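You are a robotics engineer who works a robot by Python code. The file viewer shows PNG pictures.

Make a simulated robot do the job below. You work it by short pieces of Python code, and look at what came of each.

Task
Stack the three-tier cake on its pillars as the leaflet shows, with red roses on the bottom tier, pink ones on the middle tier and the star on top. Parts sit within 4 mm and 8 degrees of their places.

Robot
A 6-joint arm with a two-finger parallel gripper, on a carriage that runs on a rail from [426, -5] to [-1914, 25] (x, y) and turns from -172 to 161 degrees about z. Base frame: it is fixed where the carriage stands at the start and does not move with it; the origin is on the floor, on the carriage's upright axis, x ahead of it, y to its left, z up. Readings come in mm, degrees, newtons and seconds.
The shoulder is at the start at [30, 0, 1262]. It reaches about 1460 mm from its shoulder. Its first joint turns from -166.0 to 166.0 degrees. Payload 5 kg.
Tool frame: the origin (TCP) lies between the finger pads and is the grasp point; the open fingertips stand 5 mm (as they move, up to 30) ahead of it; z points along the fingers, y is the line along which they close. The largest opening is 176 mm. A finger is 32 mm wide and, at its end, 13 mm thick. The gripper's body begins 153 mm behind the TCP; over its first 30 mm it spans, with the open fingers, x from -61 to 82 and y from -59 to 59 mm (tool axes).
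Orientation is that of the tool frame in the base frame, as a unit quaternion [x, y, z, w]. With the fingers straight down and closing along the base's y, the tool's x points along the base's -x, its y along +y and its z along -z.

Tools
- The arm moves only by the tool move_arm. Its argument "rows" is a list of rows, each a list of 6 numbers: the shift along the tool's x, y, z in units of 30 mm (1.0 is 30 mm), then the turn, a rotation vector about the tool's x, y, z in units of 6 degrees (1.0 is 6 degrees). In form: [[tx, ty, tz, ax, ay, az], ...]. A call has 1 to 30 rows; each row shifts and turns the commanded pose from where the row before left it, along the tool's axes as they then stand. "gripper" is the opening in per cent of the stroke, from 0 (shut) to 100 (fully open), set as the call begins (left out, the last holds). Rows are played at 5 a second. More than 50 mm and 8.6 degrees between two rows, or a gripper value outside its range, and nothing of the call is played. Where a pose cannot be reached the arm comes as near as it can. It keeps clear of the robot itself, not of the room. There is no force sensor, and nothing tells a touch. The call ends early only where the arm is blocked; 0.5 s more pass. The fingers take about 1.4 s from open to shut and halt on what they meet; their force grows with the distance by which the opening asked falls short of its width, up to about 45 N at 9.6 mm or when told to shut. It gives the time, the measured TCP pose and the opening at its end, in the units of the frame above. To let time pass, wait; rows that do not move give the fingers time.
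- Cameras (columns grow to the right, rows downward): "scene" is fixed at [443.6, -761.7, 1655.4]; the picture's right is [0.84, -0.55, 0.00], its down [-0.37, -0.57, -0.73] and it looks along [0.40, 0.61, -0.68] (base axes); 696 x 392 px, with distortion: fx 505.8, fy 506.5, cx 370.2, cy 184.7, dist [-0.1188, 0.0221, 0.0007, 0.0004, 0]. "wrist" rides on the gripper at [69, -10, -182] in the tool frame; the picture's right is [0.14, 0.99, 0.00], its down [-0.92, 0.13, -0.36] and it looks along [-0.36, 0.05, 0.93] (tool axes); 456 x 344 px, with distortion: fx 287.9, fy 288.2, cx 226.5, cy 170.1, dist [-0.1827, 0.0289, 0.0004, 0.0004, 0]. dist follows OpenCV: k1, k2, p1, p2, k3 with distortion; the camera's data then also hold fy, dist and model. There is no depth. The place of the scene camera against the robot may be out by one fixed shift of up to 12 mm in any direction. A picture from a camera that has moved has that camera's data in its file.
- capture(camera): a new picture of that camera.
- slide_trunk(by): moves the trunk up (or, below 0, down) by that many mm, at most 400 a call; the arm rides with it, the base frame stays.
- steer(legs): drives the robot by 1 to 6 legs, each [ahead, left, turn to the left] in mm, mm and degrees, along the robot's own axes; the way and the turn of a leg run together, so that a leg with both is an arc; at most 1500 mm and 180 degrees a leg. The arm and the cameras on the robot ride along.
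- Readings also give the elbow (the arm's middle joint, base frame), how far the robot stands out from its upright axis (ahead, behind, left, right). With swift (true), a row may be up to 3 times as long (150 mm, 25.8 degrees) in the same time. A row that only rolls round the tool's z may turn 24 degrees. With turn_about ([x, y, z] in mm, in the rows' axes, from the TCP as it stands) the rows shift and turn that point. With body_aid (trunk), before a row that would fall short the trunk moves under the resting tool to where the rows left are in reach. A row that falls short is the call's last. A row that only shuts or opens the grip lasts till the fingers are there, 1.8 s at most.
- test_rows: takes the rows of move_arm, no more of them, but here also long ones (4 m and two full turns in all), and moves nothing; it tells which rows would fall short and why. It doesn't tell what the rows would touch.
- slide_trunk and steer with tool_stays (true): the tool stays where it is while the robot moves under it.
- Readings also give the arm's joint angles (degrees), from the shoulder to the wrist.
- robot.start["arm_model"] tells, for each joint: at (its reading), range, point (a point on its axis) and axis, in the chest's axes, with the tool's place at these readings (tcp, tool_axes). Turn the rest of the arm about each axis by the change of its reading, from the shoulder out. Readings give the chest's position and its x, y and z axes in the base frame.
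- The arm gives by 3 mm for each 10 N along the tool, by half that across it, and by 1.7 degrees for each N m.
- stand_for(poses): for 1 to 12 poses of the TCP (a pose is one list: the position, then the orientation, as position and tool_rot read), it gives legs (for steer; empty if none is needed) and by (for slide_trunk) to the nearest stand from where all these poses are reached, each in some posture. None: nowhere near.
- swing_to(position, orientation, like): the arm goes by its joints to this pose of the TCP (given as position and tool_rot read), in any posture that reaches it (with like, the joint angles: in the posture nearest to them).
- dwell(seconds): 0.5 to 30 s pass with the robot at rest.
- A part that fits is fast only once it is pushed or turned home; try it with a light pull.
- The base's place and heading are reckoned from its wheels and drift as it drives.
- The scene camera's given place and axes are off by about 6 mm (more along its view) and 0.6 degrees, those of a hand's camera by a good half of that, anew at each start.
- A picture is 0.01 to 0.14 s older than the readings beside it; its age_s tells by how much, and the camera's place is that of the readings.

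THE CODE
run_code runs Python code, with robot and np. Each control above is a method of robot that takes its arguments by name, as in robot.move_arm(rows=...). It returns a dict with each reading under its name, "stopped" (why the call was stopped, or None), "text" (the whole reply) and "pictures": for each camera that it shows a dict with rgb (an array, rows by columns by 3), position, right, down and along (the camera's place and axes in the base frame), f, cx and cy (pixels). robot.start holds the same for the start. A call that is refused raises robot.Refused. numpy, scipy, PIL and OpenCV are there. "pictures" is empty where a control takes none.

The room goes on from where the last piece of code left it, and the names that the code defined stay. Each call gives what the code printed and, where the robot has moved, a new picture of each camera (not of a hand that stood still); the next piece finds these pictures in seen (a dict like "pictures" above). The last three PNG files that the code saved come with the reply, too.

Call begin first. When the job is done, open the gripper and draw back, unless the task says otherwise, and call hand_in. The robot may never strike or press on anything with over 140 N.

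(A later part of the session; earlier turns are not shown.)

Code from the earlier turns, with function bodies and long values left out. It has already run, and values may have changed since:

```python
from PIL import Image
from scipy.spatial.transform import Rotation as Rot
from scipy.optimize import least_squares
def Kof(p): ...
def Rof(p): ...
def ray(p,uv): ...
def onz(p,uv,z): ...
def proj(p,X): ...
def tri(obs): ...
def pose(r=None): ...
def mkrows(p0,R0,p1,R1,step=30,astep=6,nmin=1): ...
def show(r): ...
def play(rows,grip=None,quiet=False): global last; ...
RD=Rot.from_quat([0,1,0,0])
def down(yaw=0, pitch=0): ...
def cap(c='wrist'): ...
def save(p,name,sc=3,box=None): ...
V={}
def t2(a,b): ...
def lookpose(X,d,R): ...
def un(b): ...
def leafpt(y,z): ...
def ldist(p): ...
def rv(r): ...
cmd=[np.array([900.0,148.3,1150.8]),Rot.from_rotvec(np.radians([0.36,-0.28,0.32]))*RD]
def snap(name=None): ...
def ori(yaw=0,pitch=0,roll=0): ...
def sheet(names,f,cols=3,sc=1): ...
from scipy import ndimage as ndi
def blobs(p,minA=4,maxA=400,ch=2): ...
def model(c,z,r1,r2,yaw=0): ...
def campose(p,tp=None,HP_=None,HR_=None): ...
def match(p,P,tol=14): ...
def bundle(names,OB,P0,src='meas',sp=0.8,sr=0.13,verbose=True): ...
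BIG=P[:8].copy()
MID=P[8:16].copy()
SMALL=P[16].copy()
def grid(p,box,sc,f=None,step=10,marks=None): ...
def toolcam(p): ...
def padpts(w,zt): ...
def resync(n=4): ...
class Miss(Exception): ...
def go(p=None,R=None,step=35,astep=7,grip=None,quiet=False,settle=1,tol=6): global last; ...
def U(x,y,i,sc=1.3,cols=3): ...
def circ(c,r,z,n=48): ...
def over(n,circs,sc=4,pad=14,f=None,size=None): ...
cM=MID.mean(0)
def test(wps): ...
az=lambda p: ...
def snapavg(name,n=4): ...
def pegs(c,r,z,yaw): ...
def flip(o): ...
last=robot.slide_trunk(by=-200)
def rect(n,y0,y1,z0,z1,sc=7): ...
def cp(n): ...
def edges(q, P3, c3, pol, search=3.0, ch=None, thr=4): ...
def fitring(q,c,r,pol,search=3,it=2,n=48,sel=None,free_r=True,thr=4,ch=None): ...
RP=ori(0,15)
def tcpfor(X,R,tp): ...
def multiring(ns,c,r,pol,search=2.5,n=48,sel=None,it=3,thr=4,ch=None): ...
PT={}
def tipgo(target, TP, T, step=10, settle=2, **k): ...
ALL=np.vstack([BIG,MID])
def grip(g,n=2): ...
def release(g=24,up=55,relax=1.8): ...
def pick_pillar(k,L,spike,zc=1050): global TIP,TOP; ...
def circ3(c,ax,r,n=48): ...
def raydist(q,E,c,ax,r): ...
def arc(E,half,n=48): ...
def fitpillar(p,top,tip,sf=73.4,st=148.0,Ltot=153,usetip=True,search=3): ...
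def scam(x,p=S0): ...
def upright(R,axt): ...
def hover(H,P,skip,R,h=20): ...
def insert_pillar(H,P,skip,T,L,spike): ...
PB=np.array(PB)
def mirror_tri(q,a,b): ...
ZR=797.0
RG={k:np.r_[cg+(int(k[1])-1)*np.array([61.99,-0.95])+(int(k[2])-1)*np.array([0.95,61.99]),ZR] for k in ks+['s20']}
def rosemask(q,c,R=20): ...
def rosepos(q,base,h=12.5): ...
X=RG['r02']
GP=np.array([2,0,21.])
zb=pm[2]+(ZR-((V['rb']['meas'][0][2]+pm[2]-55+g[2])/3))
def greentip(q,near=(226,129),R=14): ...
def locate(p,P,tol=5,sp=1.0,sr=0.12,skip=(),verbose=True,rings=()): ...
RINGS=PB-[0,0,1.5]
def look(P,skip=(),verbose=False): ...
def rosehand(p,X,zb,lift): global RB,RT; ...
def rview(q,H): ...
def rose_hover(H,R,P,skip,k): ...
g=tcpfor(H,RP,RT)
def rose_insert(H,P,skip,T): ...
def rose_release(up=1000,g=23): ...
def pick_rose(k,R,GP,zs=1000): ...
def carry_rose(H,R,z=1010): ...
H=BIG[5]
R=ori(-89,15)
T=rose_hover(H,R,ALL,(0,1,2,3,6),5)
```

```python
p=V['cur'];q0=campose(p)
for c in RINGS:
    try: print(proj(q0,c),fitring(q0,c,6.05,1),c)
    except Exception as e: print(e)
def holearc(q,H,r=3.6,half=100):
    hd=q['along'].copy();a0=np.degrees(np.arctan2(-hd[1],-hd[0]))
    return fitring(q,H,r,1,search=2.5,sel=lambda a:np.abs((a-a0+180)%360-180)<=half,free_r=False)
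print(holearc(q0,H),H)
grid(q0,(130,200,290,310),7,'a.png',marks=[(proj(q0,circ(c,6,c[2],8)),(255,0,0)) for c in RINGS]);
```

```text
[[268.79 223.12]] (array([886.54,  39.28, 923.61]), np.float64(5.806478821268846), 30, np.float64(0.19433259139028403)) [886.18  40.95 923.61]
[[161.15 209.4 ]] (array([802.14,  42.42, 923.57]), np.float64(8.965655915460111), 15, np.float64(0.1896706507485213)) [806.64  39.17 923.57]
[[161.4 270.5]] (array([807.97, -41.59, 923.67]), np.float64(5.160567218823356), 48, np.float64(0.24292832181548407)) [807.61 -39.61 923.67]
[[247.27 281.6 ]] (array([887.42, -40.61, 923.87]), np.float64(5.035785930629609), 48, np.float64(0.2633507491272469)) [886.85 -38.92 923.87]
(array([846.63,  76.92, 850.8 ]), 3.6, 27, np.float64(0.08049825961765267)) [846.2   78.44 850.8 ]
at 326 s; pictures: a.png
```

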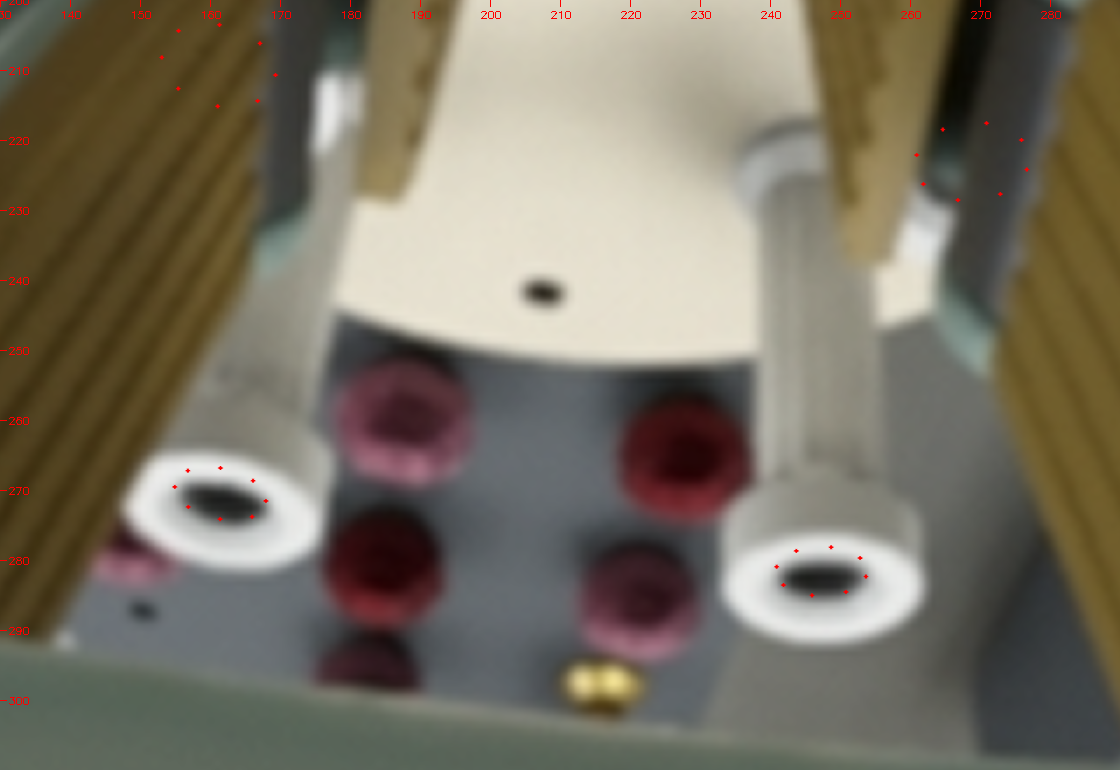

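```python
PREV=[None]
def locate(p,P,tol=5,sp=1.0,sr=0.12,skip=(),verbose=True,rings=(),arcs=()):
    q0=campose(p);pm,Rm=p['meas']
    pc=p['cmd'][0]
    if PREV[0] is not None and np.linalg.norm(PREV[0][0]-pc)<30 and (PREV[0][2].inv()*p['cmd'][1]).magnitude()<0.02:
        pm=0.4*pm+0.6*(pc+PREV[0][1]); sp=0.6; q0=campose(p,(pm,Rm))
    ms=[(P[k],u,k,.12) for k,u in match(q0,P,tol) if k not in skip and 8<u[0]<448 and 6<u[1]<300]
    for j,c in enumerate(rings):
        u=proj(q0,c)[0]
        if not(20<u[0]<435 and 18<u[1]<285): continue
        try: f=fitring(q0,c,13.2,-1)
        except Exception: continue
        if f[2]>=42 and abs(f[1]-13.2)<0.6 and f[3]<0.3: ms.append((c,proj(q0,f[0])[0],'R%d'%j,.3))
    for c in arcs:
        try: f=holearc(q0,c)
        except Exception: continue
        if f[2]>=20 and f[3]<0.15: ms.append((c,proj(q0,f[0])[0],'arc',.25))
    T=lambda d:(pm+d[:3],Rot.from_rotvec(np.radians(d[3:]))*Rm)
    x=np.zeros(6)
    if ms:
        XX=np.array([m[0] for m in ms]);uv=np.array([m[1] for m in ms]);sg=np.array([m[3] for m in ms])[:,None]
        f=lambda d: np.r_[((proj(campose(p,T(d)),XX)-uv)/sg).ravel(),d[:3]/sp,d[3:]/sr]
        so=least_squares(f,x,loss='soft_l1',f_scale=2);so=least_squares(f,so.x,loss='cauchy',f_scale=3);x=so.x
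        if verbose: print('  loc',[m[2] for m in ms],'d',so.x,'res',np.linalg.norm(so.fun[:-6].reshape(-1,2)*sg,axis=1).round(1))
    else: print('  no marks')
    PREV[0]=(pc.copy(),T(x)[0]-pc,p['cmd'][1]);return T(x)
RINGS=PB+[0,0,0.2]
def look(P,skip=(),verbose=False,arcs=()):
    p=snapavg('cur',2);T=locate(p,P,skip=skip,verbose=verbose,rings=RINGS,arcs=arcs);return T,campose(p,T)
def rose_hover(H,R,P,skip,k):
    go(tcpfor(H+[0,0,25],R,RT),R,settle=2,quiet=True,step=15)
    T,q=look(P,skip,True);ims=[rview(q,H)]
    tipgo(H+[0,0,14],RT,T);T,q=look(P,skip+(k,),True,[H]);print('tip-hole',T[0]+T[1].apply(RT)-H,greentip(q));ims.append(rview(q,H))
    tipgo(H+[0,0,4],RT,T);T,q=look(P,skip+(k,),True,[H]);print('tip-hole',T[0]+T[1].apply(RT)-H);ims.append(rview(q,H))
    Image.fromarray(np.hstack(ims)).save('a.png');return T
T,q=look(ALL,(0,1,2,3,6,5),True,[H]);e=T[0]+T[1].apply(RT)-H;print(e)
assert np.linalg.norm(e[:2])<1.3
rose_insert(H,ALL,(0,1,2,3,6,5),T)
```

```text
loc [7, 'R2', 'R3', 'arc'] d [-0.45  1.29 -0.36 -0.13 -0.09  0.07] res [0.2 0.3 0.3 0.2]
[ 0.13 -0.33  1.36]
-4 base-hole [ 0.19  0.51 17.7 ] head [-0.12 -1.44] lag 0.7 28.2
9 base-hole [-0.13  0.53  9.42] head [-0.06 -1.32] lag 1.1 28.2
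2.5 base-hole [ 0.44 -0.01  2.94] head [-0.08 -1.07] lag 1.6 28.2
-1.2 base-hole [ 0.34 -0.02  0.64] head [-0.11 -1.1 ] lag 3.4 28.2
at 329 s; pictures: scene, wrist, b.png
```

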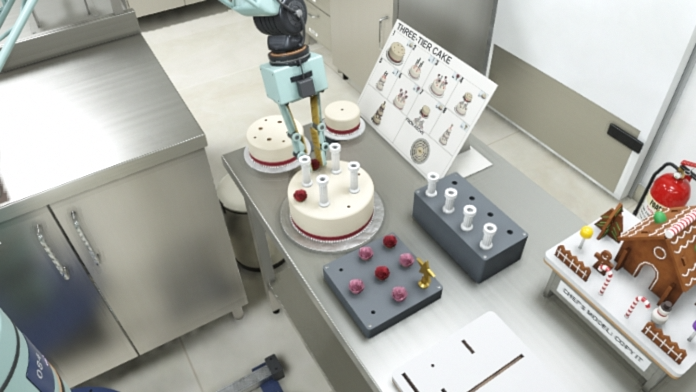

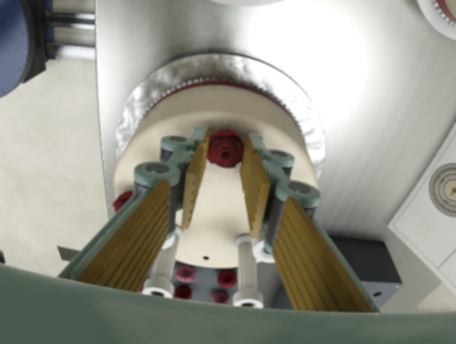

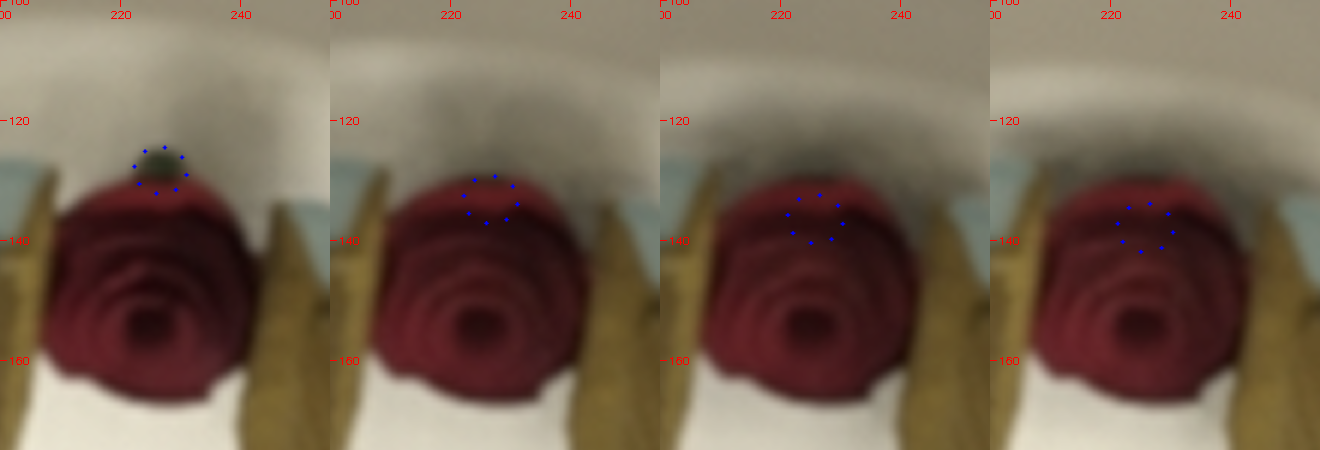

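```python
rose_release()
pick_rose('r11',RP,GP)
H=BIG[7];R=ori(91,15);carry_rose(H,R)
T=rose_hover(H,R,ALL,(0,1,2,3,6,5),7)
for yw in (160,165,170):
    test([(tcpfor(BIG[4]+[0,0,100],ori(yw,15),RB),ori(yw,15)),(tcpfor(BIG[4],ori(yw,15),RB),ori(yw,15))])
```

```text
seen [0.27 0.07 0.  ] 15.814226681023941 meas-cmd [3.03 1.31 0.2 ]
width 27.8
RB [ 5.4   0.07 35.27] RT [10.82  0.15 55.56] green (array([226.86, 128.5 ]), np.float64(2.284042169813138)) dy -0.02
  loc [7, 11, 15, 'R0'] d [ 0.77  0.64 -0.96  0.02  0.02  0.07] res [0.  0.1 0.1 0.3]
  loc [15, 'R0', 'arc'] d [-0.17 -0.32 -0.18  0.05 -0.01  0.08] res [0.  0.2 0.1]
tip-hole [-0.18 -0.32 14.46] None
  loc ['R0', 'arc'] d [ 0.11 -0.22 -0.57 -0.04 -0.04  0.07] res [0.2 0.1]
tip-hole [-0.1  -0.2   3.38]
5 every row is in reach
5 every row is in reach
5 every row is in reach
at 351 s; pictures: scene, wrist, c.png, a.png
```

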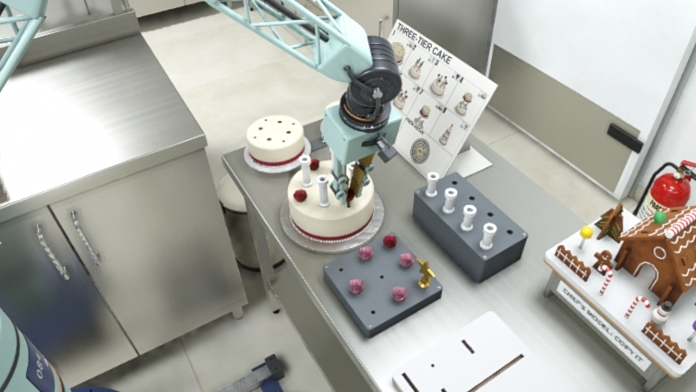

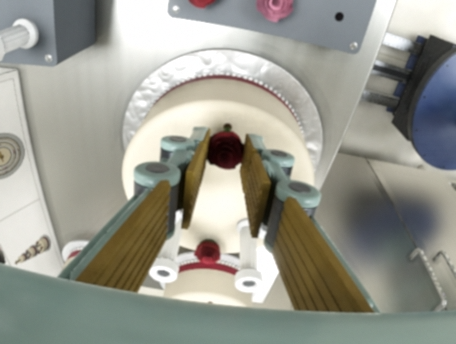

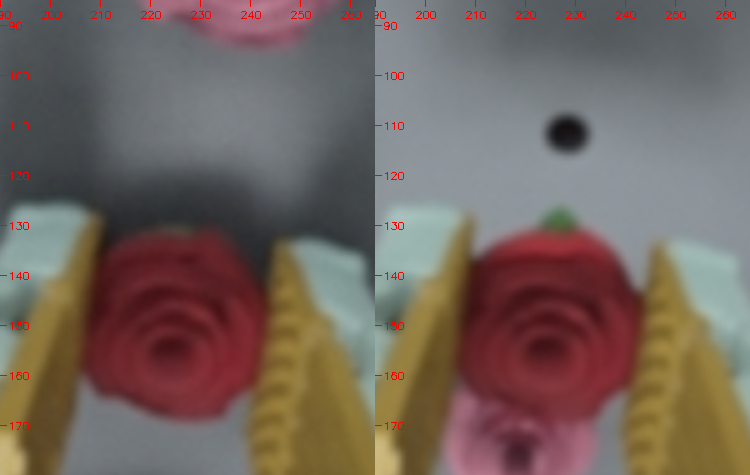

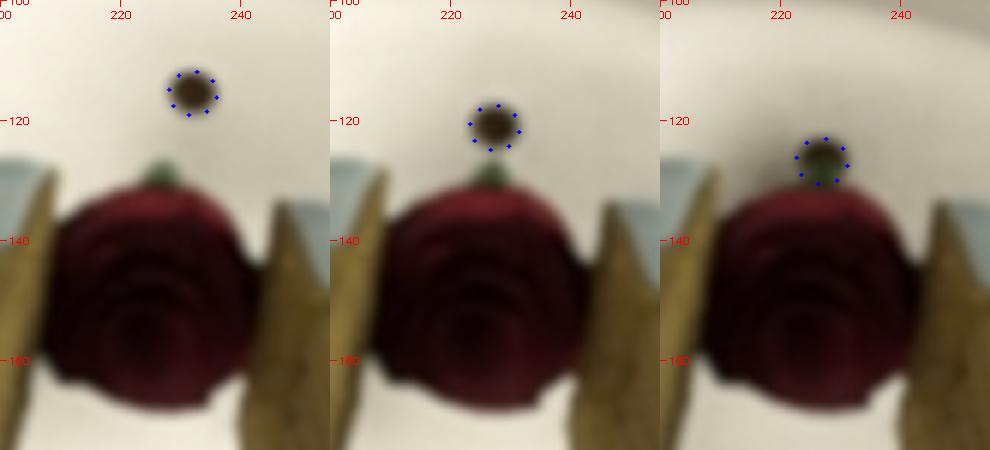

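```python
e=rose_insert(H,ALL,(0,1,2,3,6,5,7),T);assert abs(e[2])<2
rose_release()
def rs(n=3):
    resync(n);PREV[0]=None
go([880,-150,1000],RP,quiet=True);rs(3)
pick_rose('r22',RP,GP)
H=BIG[4];R=ori(168,15);carry_rose(H,R)
T=rose_hover(H,R,ALL,(0,1,2,3,6,5,7),4)
```

```text
-4 base-hole [-0.26  0.24 16.99] head [-0.22 -0.02] lag -0.0 27.8
  no marks
9 base-hole [0.29 0.4  8.96] head [-0.16 -0.18] lag -0.1 27.8
  no marks
2.5 base-hole [0.12 0.48 2.89] head [-0.18 -0.2 ] lag 0.3 27.8
  no marks
-1.2 base-hole [-0.11 -0.05 -0.39] head [-0.28 -0.21] lag 1.1 27.8
resync [3.05 2.18 0.35] [-0.31 -0.2  -0.2 ]
seen [0.49 0.41 0.  ] 15.768023263357934 meas-cmd [ 0.09 -0.53 -0.8 ]
width 28.0
RB [ 5.33 -0.22 34.79] RT [10.66 -0.43 55.1 ] green (array([226.08, 129.36]), np.float64(2.5159139975730223)) dy 0.01
  loc [4, 9, 10, 11, 12, 14, 15, 'R1'] d [-1.    0.38 -0.41  0.06  0.05  0.  ] res [0.1 0.1 0.1 0.  0.1 0.2 0.  0.6]
  loc [9, 10, 11, 14, 15, 'R1', 'arc'] d [ 0.1  -0.72 -0.26  0.08  0.05 -0.01] res [0.1 0.1 0.  0.  0.1 0.3 0.1]
tip-hole [ 0.05 -0.7  13.72] (array([226.2 , 129.42]), np.float64(0.3986121908158836))
  loc [9, 10, 11, 14, 15, 'R1', 'arc'] d [ 0.23  0.31 -0.49  0.1   0.    0.02] res [0.  0.1 0.1 0.  0.  0.4 0.1]
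tip-hole [-0.38  0.31  4.34]
at 378 s; pictures: scene, wrist, b.png, c.png, a.png
```

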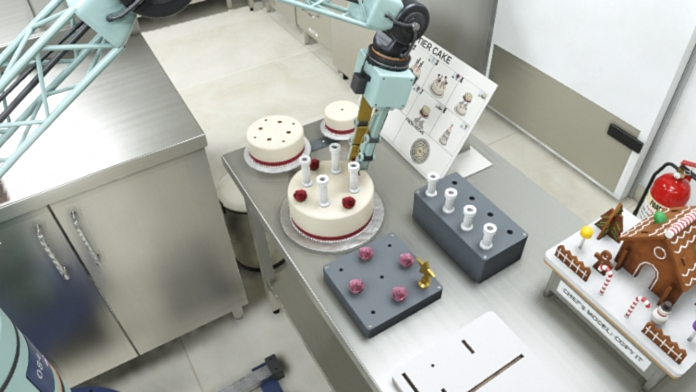

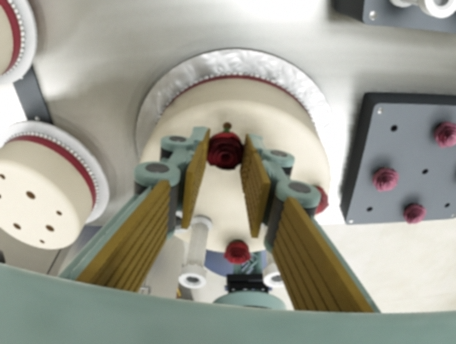

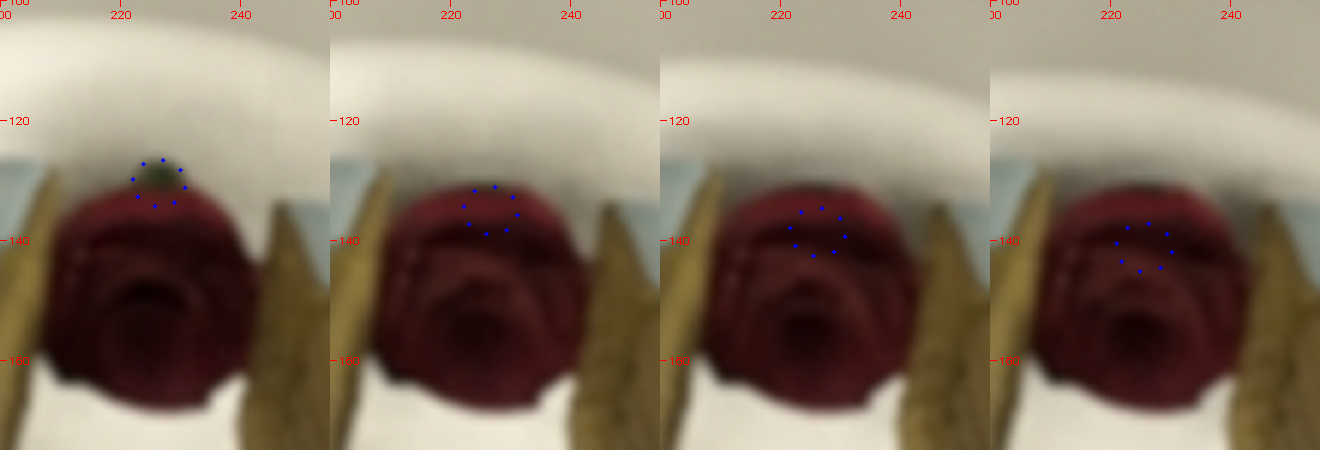

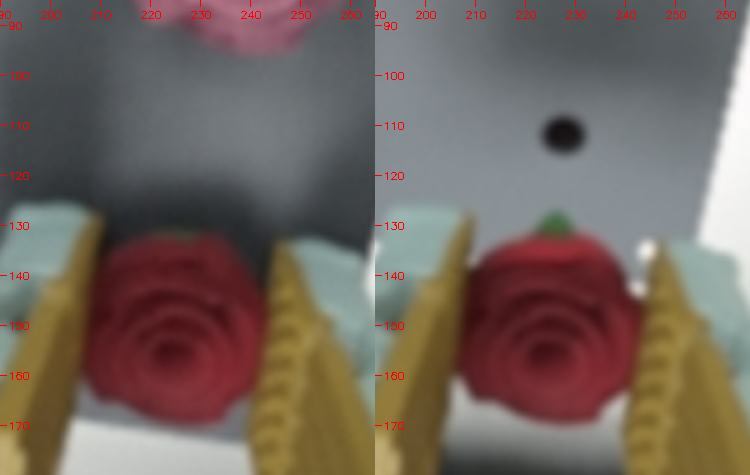

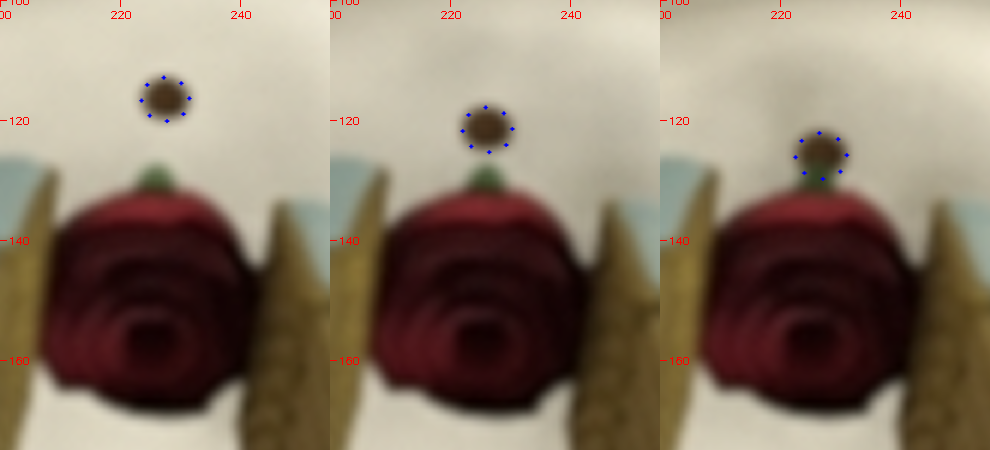

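```python
e=rose_insert(H,ALL,(0,1,2,3,4,6,5,7),T);assert abs(e[2])<2
rose_release(up=1020)
vs=[]
for pp,o in[((847,0,1020),(120,5)),((847,-20,1000),(70,10)),((820,0,1000),(0,10)),((900,0,1000),(0,-10)),((847,30,1000),(-70,10))]:
    go(pp,ori(*o),settle=2,quiet=True,grip=100);T,q=look(ALL,tuple(range(8)),True);vs.append(q)
def rosetri(vs,base):
    ob=[]
    for q in vs:
        try:
            m=rosemask(q,np.array(base)+[0,0,12.5]);yy,xx=np.nonzero(m);r=np.sqrt(m.sum()/np.pi)*np.linalg.norm(base+[0,0,12]-q['position'])/q['f']
            if 14.6<r<16.6: ob.append((q,(xx.mean(),yy.mean())))
        except Exception: pass
    X,e=tri(ob);return (X-base).round(1),e.round(1)
for k in range(4,8): print(k,rosetri(vs,BIG[k]))
print('rack ref',rosetri([cp(n) for n in('d14','e5','e6','e7','e8')],RG['r11']))
for k in range(4):
    x,e=multiring(vs,BIG[k]+[0,0,75],13.2,-1);print(k,x[:3]-BIG[k],x[3],e)
sheet([q['rgb'] for q in vs],'a.png',3)
```

```text
-4 base-hole [ 0.11 -0.54 16.23] head [-0.26 -0.16] lag -0.8 28.0
9 base-hole [0.3  0.02 9.27] head [-0.2  -0.26] lag -0.5 28.0
2.5 base-hole [0.1  0.2  2.83] head [-0.2  -0.16] lag -0.2 28.0
-1.2 base-hole [0.36 0.52 0.47] head [-0.23 -0.13] lag 1.5 28.0
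  loc [8, 9, 10, 11, 12, 13, 14, 15, 'R0', 'R1', 'R2', 'R3'] d [ 0.81 -0.17  0.5   0.06  0.05 -0.05] res [0.  0.1 0.  0.  0.2 0.1 0.1 0.1 0.4 0.2 0.1 0.2]
  loc [8, 9, 10, 11, 12, 14, 15, 'R0', 'R1', 'R2'] d [-0.05  0.19  0.22  0.08  0.01  0.05] res [0.  0.  0.1 0.1 0.1 0.1 0.  0.2 0.2 0.3]
  loc [8, 10, 11, 12, 14, 15, 'R0', 'R1', 'R2', 'R3'] d [ 0.2  -0.46 -0.83 -0.02  0.03 -0.23] res [0.  0.1 0.  0.1 0.1 0.1 0.1 0.2 0.1 0.1]
  loc [8, 9, 10, 11, 12, 14, 15] d [-0.1  -0.26 -0.01 -0.04  0.06 -0.04] res [0.1 0.1 0.  0.  0.  0.1 0.1]
  loc ['R0', 'R2', 'R3'] d [ 0.21  0.86 -0.5   0.01 -0.01  0.03] res [0.2 0.1 0.1]
4 (array([-0.5,  0.7, 13.9]), array([0.2, 0.4, 0.5, 0.2]))
5 (array([-0.3,  0. , 14. ]), array([0.1, 0.2, 0.1, 0.2, 0.1]))
6 (array([ 0.2,  0.6, 14. ]), array([0.2, 0.3, 0.1, 0.2, 0.2]))
7 (array([-0.6, -0.1, 15.4]), array([0.3, 0.4, 0.6, 0.2, 0.6]))
rack ref (array([ 0.6,  0. , 13.3]), array([0.3, 0.2, 0.5, 0.4, 0.4]))
0 [-0.16  0.31 74.77] 13.125582525133941 0.12211589757368202
1 [-0.56 -0.35 74.89] 12.903053275846098 0.17984842373218157
2 [-0.61  0.04 74.61] 13.052002413750053 0.18644387166305165
3 [-0.61 -0.3  74.7 ] 12.921617509127694 0.200422362534602
at 396 s; pictures: scene, wrist, b.png, a.png
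```

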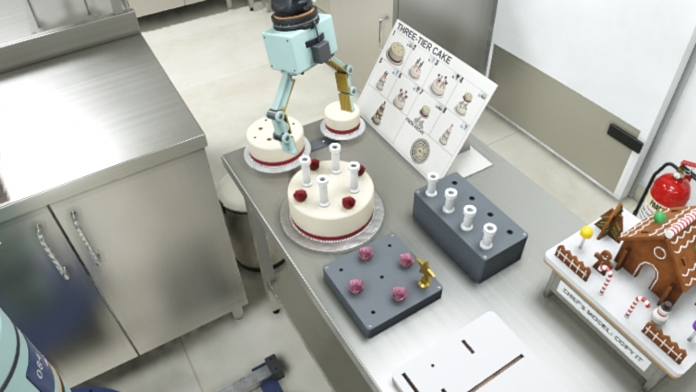

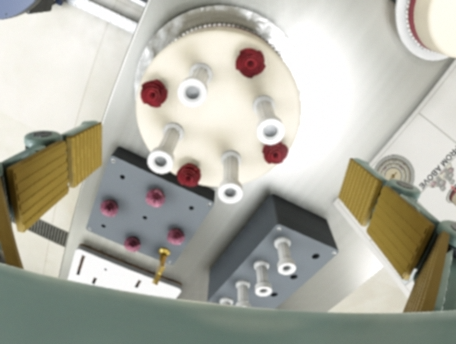

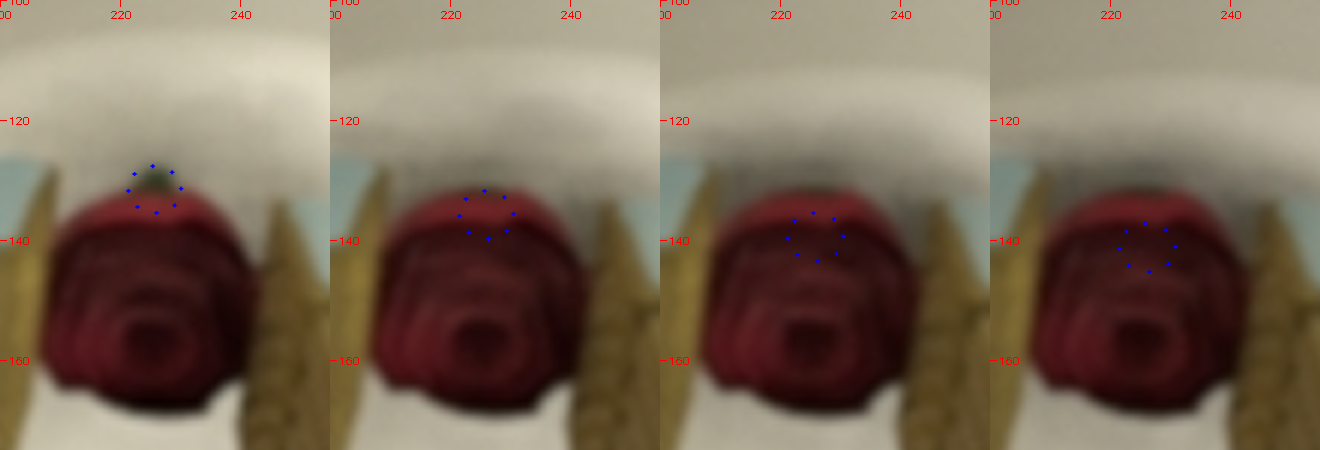

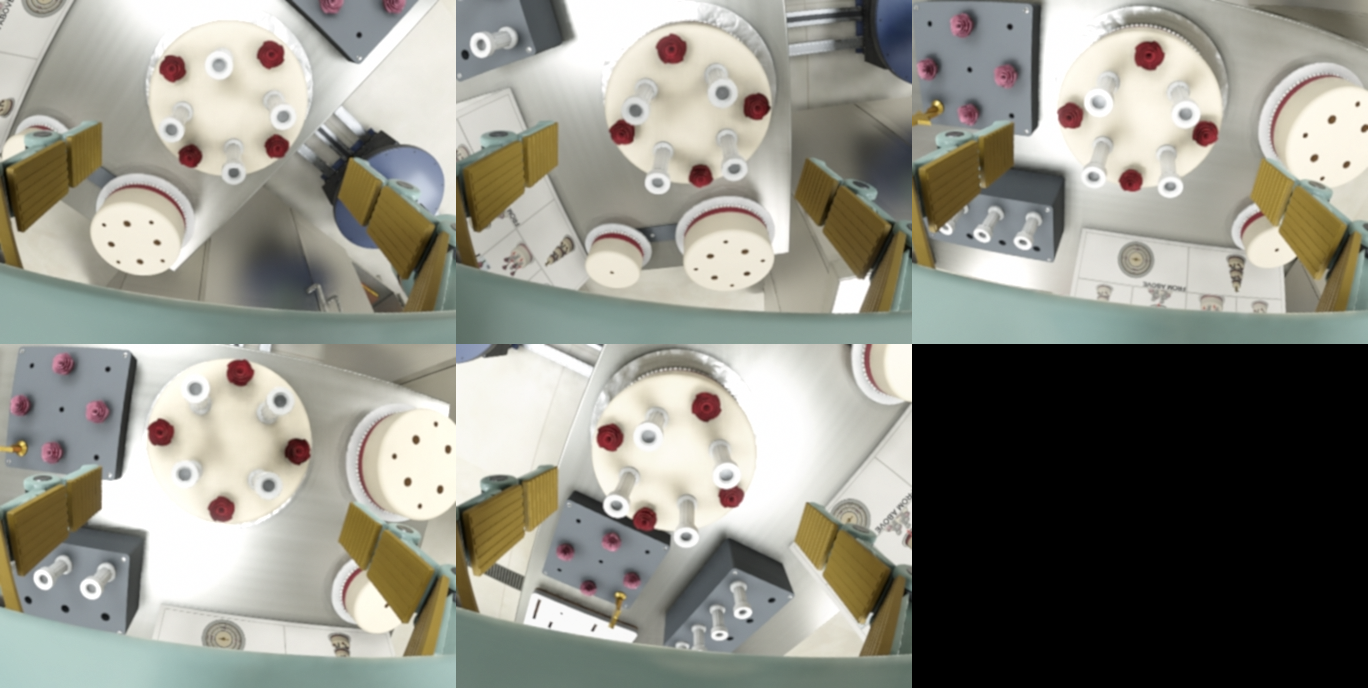

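```python
go((847,0,1020),ori(0,10),quiet=True)
go((820,0,1000),ori(0,25),quiet=True,astep=4)
go((740,0,905),ori(0,42),settle=2,astep=4);T,qa=look(ALL,tuple(range(8)),True)
go((780,0,1000),ori(0,20),quiet=True,astep=4)
go((848,-60,1010),ori(60,15),quiet=True)
go((848,-90,990),ori(91,25),quiet=True,astep=5)
test([((848,-107,905),ori(91,42))])
go((848,-107,905),ori(91,42),settle=2,astep=4);T,qb=look(ALL,tuple(range(8)),True)
Image.fromarray(np.hstack([over(q,[circ(BIG[k],9,BIG[k][2],12),circ(BIG[k],14.5,BIG[k][2]+15,12),BIG[k:k+1]+[0,0,22]],10,size=(64,64)) for q,k in((qa,6),(qb,7))])).save('a.png')
```

```text
t 402 cmd [740.   0. 905.] err [-1.3 -0.3  1. ] [ 0.17 -0.09  0.19] grip 175.7 j [0.3, 29.5, 0.0, 140.4, -0.8, -31.9, 0.4]
  loc [8, 10] d [ 0.37 -0.83 -0.8  -0.05  0.01 -0.03] res [0. 0.]
1 every row is in reach
t 410 cmd [ 848. -107.  905.] err [-0.5 -0.5  0.4] [0.1  0.11 0.08] grip 175.7 j [22.0, 49.4, 0.0, 85.7, 41.0, 70.2, -136.1]
  no marks
at 410 s; pictures: scene, wrist, a.png
```

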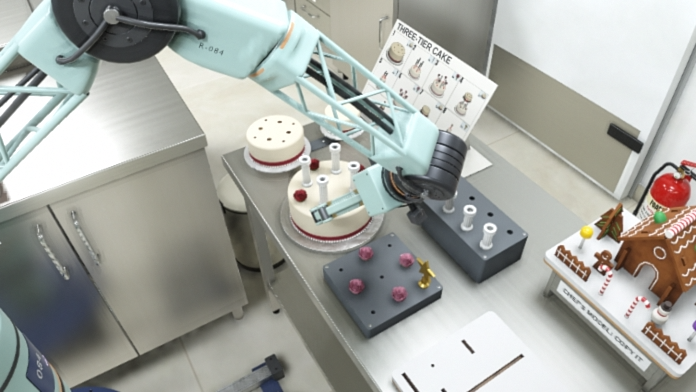

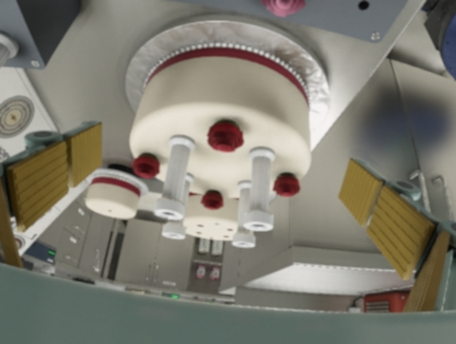

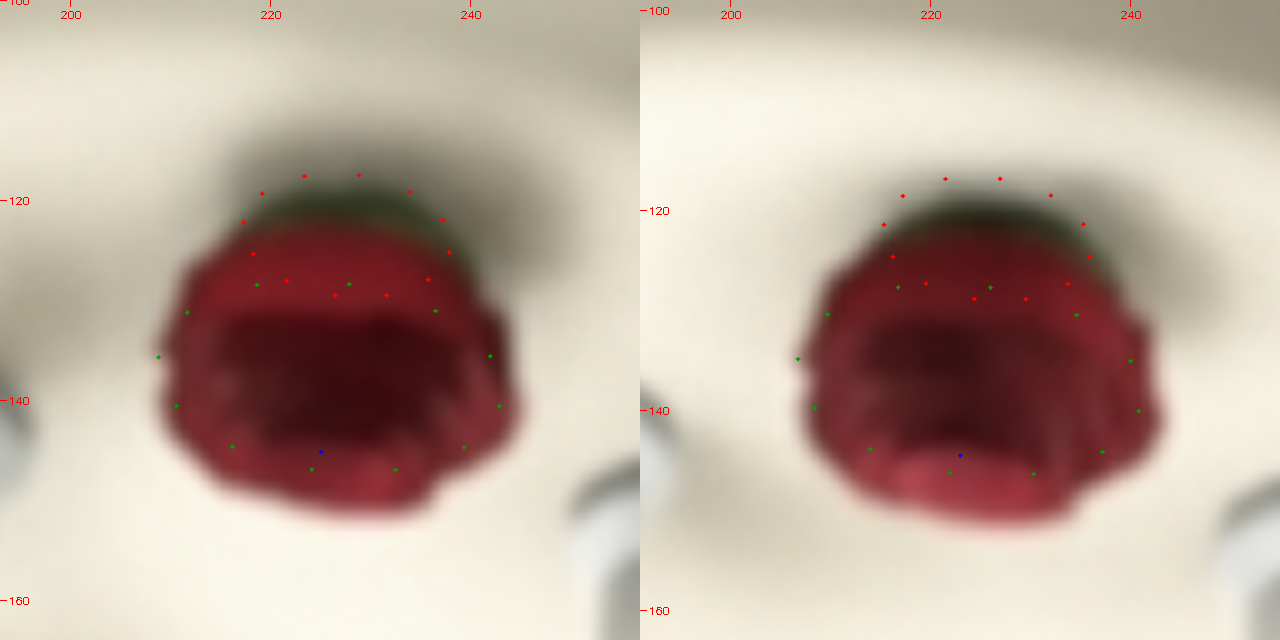

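```python
go((848,-90,990),ori(91,25),quiet=True,astep=5)
go((848,-40,1020),ori(60,5),quiet=True)
go((830,-100,1020),ori(0,0),quiet=True,settle=2);T,q=look(ALL,tuple(range(8)),True);vs.append(q)
def blobs(p,minA=4,maxA=400,ch=2):
    im=p['rgb'].astype(float); g=im[...,ch]
    bg=ndi.grey_closing(g,size=(21,21)); d=(bg-g)/np.maximum(bg,1)
    lab,n=ndi.label((d>0.35)&(bg>65)); out=[]
    for i,sl in enumerate(ndi.find_objects(lab)):
        y0,y1,x0,x1=max(sl[0].start-6,0),sl[0].stop+6,max(sl[1].start-6,0),sl[1].stop+6
        m=lab[y0:y1,x0:x1]==i+1; A=m.sum();gg=g[y0:y1,x0:x1]
        if A<minA or A>maxA: continue
        m2=ndi.binary_dilation(m,iterations=2); ring=ndi.binary_dilation(m2,iterations=2)&~m2
        if gg[ring].std()>14: continue
        b=np.median(gg[ring]); lo=np.percentile(gg[m],15)
        if b-lo<20: continue
        w=np.clip((b-gg)/(b-lo),0,1); w=np.clip((w-0.15)/0.6,0,1)*m2
        yy,xx=np.nonzero(w); ww=w[yy,xx]
        out.append((x0+np.sum(xx*ww)/ww.sum(),y0+np.sum(yy*ww)/ww.sum(),ww.sum()))
    return np.array(out).reshape(-1,3)
LM0=np.array([RG[k] for k in('r00','r02','r11','r22')]+[np.r_[PT[k][:2],841] for k in('L0','L1','L2','L3')])
ob={k:[] for k in range(8)}
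for q in vs:
    for k,u in match(q,LM0,3): ob[k].append((q,u))
LM=LM0.copy()
for k in ob:
    if len(ob[k])>=2:
        X,e=tri(ob[k]);print(k,X-LM0[k],e)
        LM[k]=np.mean([onz(q,u,LM0[k][2]-(0.5 if k<4 else 0)) for q,u in ob[k]],0)
print(LM-LM0)
rs(3)
RM=ori(-0.7,0)
go([cM[0],cM[1],1000],RM,quiet=True)
go([cM[0],cM[1],900],RM,settle=2,step=20)
T,q=look(ALL,tuple(range(8)),True);print(T[0]-cmd[0],np.degrees((T[1]*RM.inv()).as_rotvec()))
```

```text
loc [11, 15, 'R1', 'R3'] d [-0.44 -0.89 -0.36  0.02 -0.03 -0.11] res [0.  0.1 0.3 0.1]
0 [ 0.78 -0.7  -3.02] [0.39 0.4  0.68 0.19]
1 [ 0.51 -0.73 -3.36] [0.26 0.29 0.14 0.52 0.18]
2 [ 0.67 -0.57 -3.  ] [0.43 0.26 0.54 0.25]
3 [ 0.63 -0.53 -3.19] [0.26 0.27 0.34 0.18]
5 [ 0.91 -1.   -1.68] [0.06 0.06]
6 [ 0.24 -0.41 -0.71] [0.11 0.11]
7 [-0.53  0.41  0.06] [0.25 0.38 0.14]
[[ 0.96  1.26 -0.5 ]
 [ 0.85  0.48 -0.5 ]
 [ 0.45  0.99 -0.5 ]
 [-0.04  0.72 -0.5 ]
 [ 0.    0.    0.  ]
 [-0.43 -0.03  0.  ]
 [-0.39 -0.01  0.  ]
 [-0.5   0.39  0.  ]]
resync [ 0.57 -0.7   0.03] [0.06 0.14 0.19]
t 419 cmd [829.61 261.6  900.  ] err [-1.11  0.3   0.  ] [-0.11  0.    0.24] grip 175.7 j [-18.1, 41.7, 0.0, 91.1, 0.0, 47.2, 18.6]
  loc [8, 9, 10, 11, 12, 13, 14, 15] d [ 0.31 -0.29 -0.21  0.03  0.04  0.03] res [0.1 0.1 0.1 0.1 0.1 0.  0.  0. ]
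[-0.79  0.01 -0.21] [-0.08  0.04  0.27]
at 419 s; pictures: scene, wrist
```

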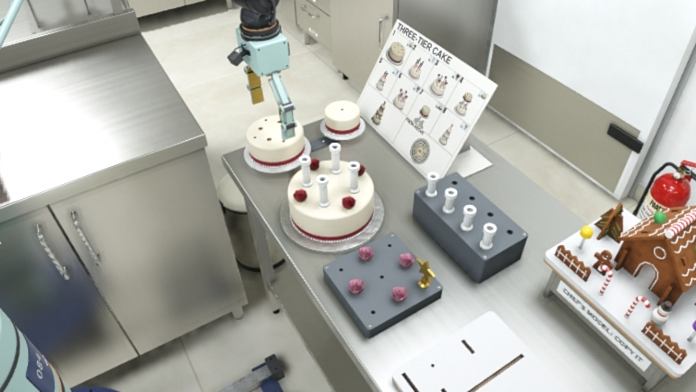

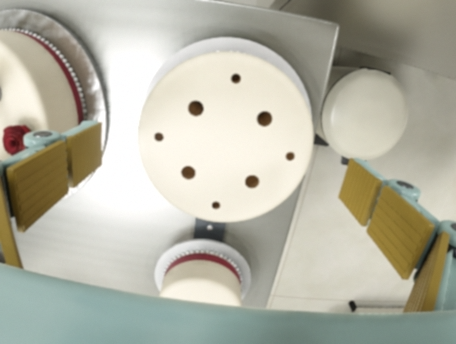

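```python
for k in range(4): LM[k]=tri(ob[k])[0]
tipgo([cM[0],cM[1],860],np.zeros(3),T,step=15);T,q=look(ALL,tuple(range(8)))
tipgo([cM[0],cM[1],829],np.zeros(3),T,step=10);T,q=look(ALL,tuple(range(8)),True);print(T[0])
def inhand(P0t,verbose=True):
    # rigid fit of the held tier's holes in the tool frame
    p=snapavg('cur',2);q=toolcam(p);ms=match(q,P0t,8);ks=[k for k,_ in ms];uv=np.array([u for _,u in ms]);c=P0t.mean(0)
    F=lambda d:c+d[:3]+Rot.from_rotvec(np.radians(d[3:])).apply(P0t-c)
    so=least_squares(lambda d:np.r_[((proj(q,F(d)[ks])-uv)/.1).ravel(),d[:3]/5,d[3:]/2],np.zeros(6),loss='soft_l1')
    if verbose: print('  inhand',ks,so.x,'res',np.abs(so.fun[:-6]).max()*.1)
    return F(so.x),so.x
MT0=T[1].inv().apply(MID-T[0]);MT,d=inhand(MT0)
print(grip(156/1.76),grip(143/1.76,3));MT,d=inhand(MT0)
go(cmd[0]+[0,0,12],step=4,settle=3);MT,d=inhand(MT0)
```

```text
loc [8, 9, 10, 11, 12, 13, 14, 15] d [-1.05  0.85 -0.69  0.04  0.06  0.05] res [0.1 0.1 0.2 0.1 0.1 0.1 0.1 0.1]
[829.35 261.55 828.71]
  inhand [0, 1, 2, 3, 4, 5, 6, 7] [-0.01  0.    0.03  0.05 -0.07  0.01] res 0.19976344678724445
155.6 150.1
  inhand [0, 1, 2, 3, 4, 5, 6, 7] [-0.02  0.16  0.26 -0.01 -0.1  -0.2 ] res 0.14799883585557438
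t 426 cmd [830.49 261.49 840.99] err [-1.09  0.11 -0.49] [0.   0.   0.01] grip 150.1 j [-18.1, 45.0, 0.0, 92.7, 0.0, 42.3, 18.8]
  inhand [0, 1, 2, 3, 4, 5, 6, 7] [-0.02  0.17  0.27 -0.   -0.1  -0.21] res 0.15975013587049602
at 426 s; pictures: scene, wrist
```

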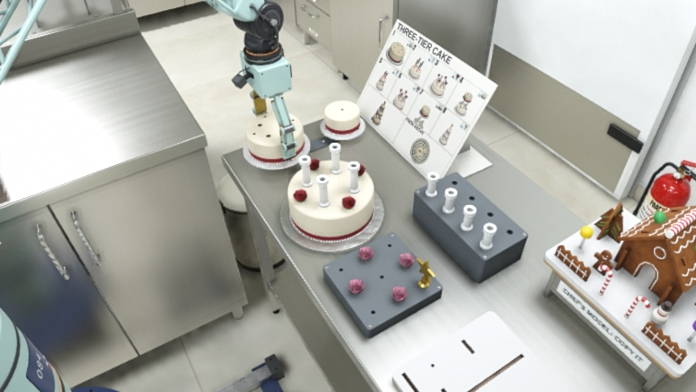

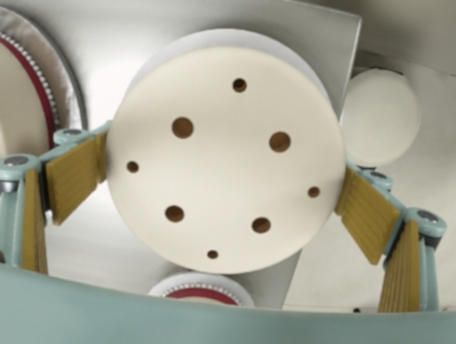

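```python
def kabsch(A,B):
    a,b=A.mean(0),B.mean(0);R,_=Rot.align_vectors(B-b,A-a);return b-R.apply(a),R
cP=PB.mean(0);ZP=850.8+74.8
yawP=np.degrees(np.mean([np.angle(complex(*(PB[k]-cP)[:2])*np.exp(-1j*np.radians(45+90*k))) for k in range(4)]));print(cP,yawP)
MIDT=model(cP,ZP+68.9,39.05,55.05,yawP)
pT,RT_=kabsch(MT,MIDT);print(pT,np.degrees((RT_*RD.inv()).as_rotvec()))
go(cmd[0]+[0,0,170],step=15,quiet=True)
MARK=np.vstack([LM,SMALL]);RINGS=np.vstack([PB+[0,0,.2]]+[PT[k] for k in('S0','S1','S2','S3')])
go([pT[0],140,cmd[0][2]],RT_,step=15,settle=2,quiet=True)
T,q=look(MARK,(),True);print(T[0]-cmd[0],np.degrees((T[1]*cmd[1].inv()).as_rotvec()));save(q,'a.png',2)
go([pT[0],pT[1],cmd[0][2]],step=15,quiet=True)
go(pT+[0,0,23],step=8,settle=2,quiet=True)
T,q=look(MARK,(),True);print(T[0]-cmd[0],np.degrees((T[1]*cmd[1].inv()).as_rotvec()))
MT,d=inhand(MT0);print(T[0]+T[1].apply(MT[:4])-MIDT[:4])
```

```text
[846.82   0.4  925.18] 0.7429761227947091
[846.54   0.18 965.61] [-0.06  0.09  0.8 ]
  loc [1, 3, 'R2'] d [-0.67 -0.79 -0.15 -0.07  0.04 -0.21] res [0.  0.1 0.1]
[-1.21  0.91  0.86] [-0.24 -0.05  0.02]
  loc [0, 1, 2, 3, 6, 7, 8, 'R6', 'R7'] d [-0.46 -0.36 -0.01 -0.07  0.07 -0.12] res [0.1 0.  0.  0.1 0.1 0.2 0.1 0.2 0.8]
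[-0.5  -0.45 -0.03] [-0.24 -0.02  0.11]
  inhand [0, 1, 2, 3, 4, 5, 6, 7] [-0.02  0.18  0.34  0.06 -0.15 -0.22] res 0.14612410700785006
[[-0.5  -0.26 22.76]
 [-0.58 -0.32 22.64]
 [-0.42 -0.43 23.  ]
 [-0.46 -0.29 23.06]]
at 435 s; pictures: scene, wrist, a.png
```

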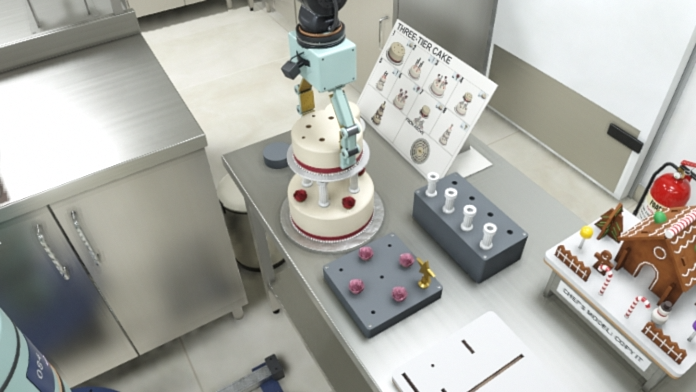

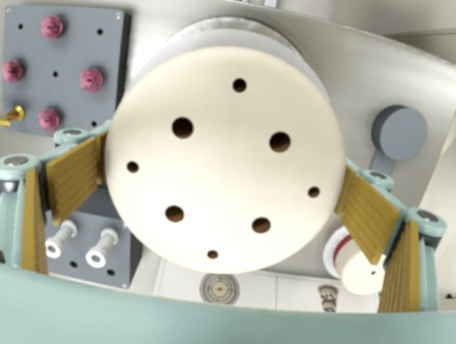

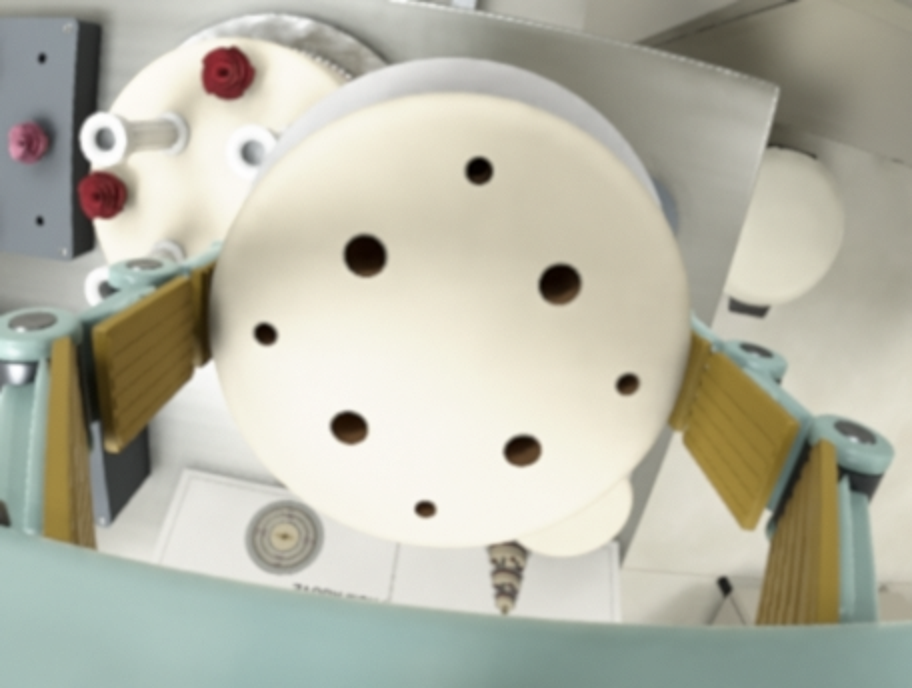

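```python
def lower_tier(MT0,TGT,T,hs=(11,6,2.5,0,-1.5)):
    base=T[0][2]-cmd[0][2];cT=TGT.mean(0);MT,d=inhand(MT0,False)
    for h in hs:
        tipgo(cT+[0,0,h],MT.mean(0),T,step=4);T,q=look(MARK);MT,d=inhand(MT0,False)
        W=T[0]+T[1].apply(MT);lag=T[0][2]-cmd[0][2]-base
        print(h,'off',W.mean(0)-cT,'rot',np.degrees(kabsch(TGT,W)[1].as_rotvec()),'inhand',d,'lag %.1f'%lag)
        if lag>2.5: break
    return T
T=lower_tier(MT0,MIDT,T)
S=cap('scene');grid(S,(265,90,400,260),6,'a.png');
```

```text
11 off [ 0.05  0.31 10.83] rot [-0.3  -0.18  0.12] inhand [-0.03  0.18  0.35  0.06 -0.16 -0.22] lag -0.2
6 off [ 0.18 -0.48  6.31] rot [-0.3  -0.1   0.12] inhand [-0.03  0.17  0.35  0.06 -0.14 -0.22] lag 0.1
2.5 off [-0.91 -0.06  2.73] rot [-0.2  -0.1   0.16] inhand [-0.03  0.18  0.35  0.06 -0.15 -0.22] lag 0.4
0 off [-0.24 -0.22  0.58] rot [-0.1  -0.25  0.11] inhand [ 0.03  0.17  0.35  0.03 -0.24 -0.22] lag 1.0
-1.5 off [0.56 0.64 0.29] rot [-0.12 -0.2   0.16] inhand [ 0.03  0.16  0.34  0.02 -0.23 -0.23] lag 2.7
at 439 s; pictures: scene, wrist, a.png
```

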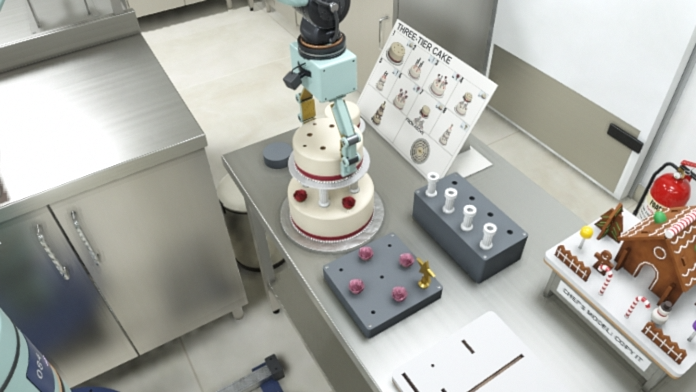

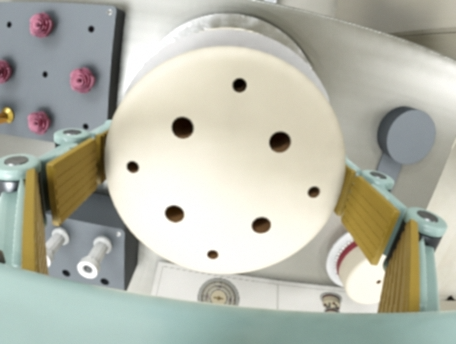

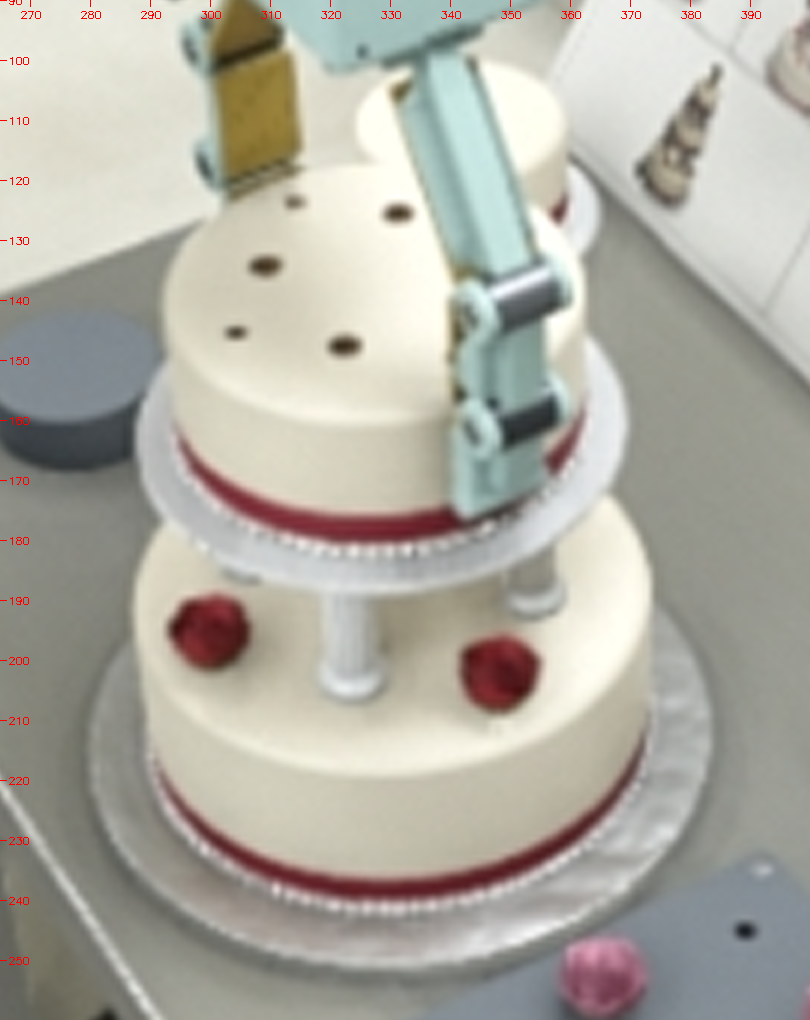

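```python
go(cmd[0]+[0,0,1.5],quiet=True);grip(156/1.76);grip(100)
go(cmd[0]+[0,0,90],step=12,quiet=True)
def survey(TGT,views):
    ps=[]
    for pp,o in views:
        go(pp,ori(*o),settle=2,quiet=True);ps.append(snapavg('cur',2))
    c=TGT.mean(0);F=lambda d:c+d[:3]+Rot.from_rotvec(np.radians(d[3:])).apply(TGT-c)
    N=len(TGT);ob=[(match(campose(p),np.vstack([TGT,MARK]),4)) for p in ps]
    def f(x):
        PP=np.vstack([F(x[:6]),MARK]);r=[]
        for i,(p,o) in enumerate(zip(ps,ob)):
            d=x[6+6*i:12+6*i];pm,Rm=p['meas'];q=campose(p,(pm+d[:3],Rot.from_rotvec(np.radians(d[3:]))*Rm))
            ks=np.array([k for k,_ in o]);r+=[((proj(q,PP[ks])-np.array([u for _,u in o]))/np.where(ks<N,.1,.25)[:,None]).ravel(),d[:3]/.8,d[3:]/.12]
        return np.concatenate(r)
    so=least_squares(f,np.zeros(6+6*len(ps)),loss='soft_l1');print('survey',so.x[:6],[len(o) for o in ob],so.cost)
    return F(so.x[:6]),ps
MID2,ps=survey(MIDT,[((847,0,1060),(0,0)),((800,-30,1070),(0,20)),((847,30,1070),(-60,10)),((847,-30,1070),(60,10))])
print(MID2)
```

```text
survey [ 0.54  0.57  0.43  0.03 -0.    0.18] [16, 13, 16, 11] 13.736286954594538
[[874.53  29.02 994.95]
 [819.31  28.13 994.95]
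 [820.2  -27.08 994.92]
 [875.41 -26.2  994.92]
 [902.4    1.85 994.93]
 [846.48  56.01 994.96]
 [792.32   0.09 994.93]
 [848.24 -54.08 994.91]]
at 453 s; pictures: scene, wrist
```

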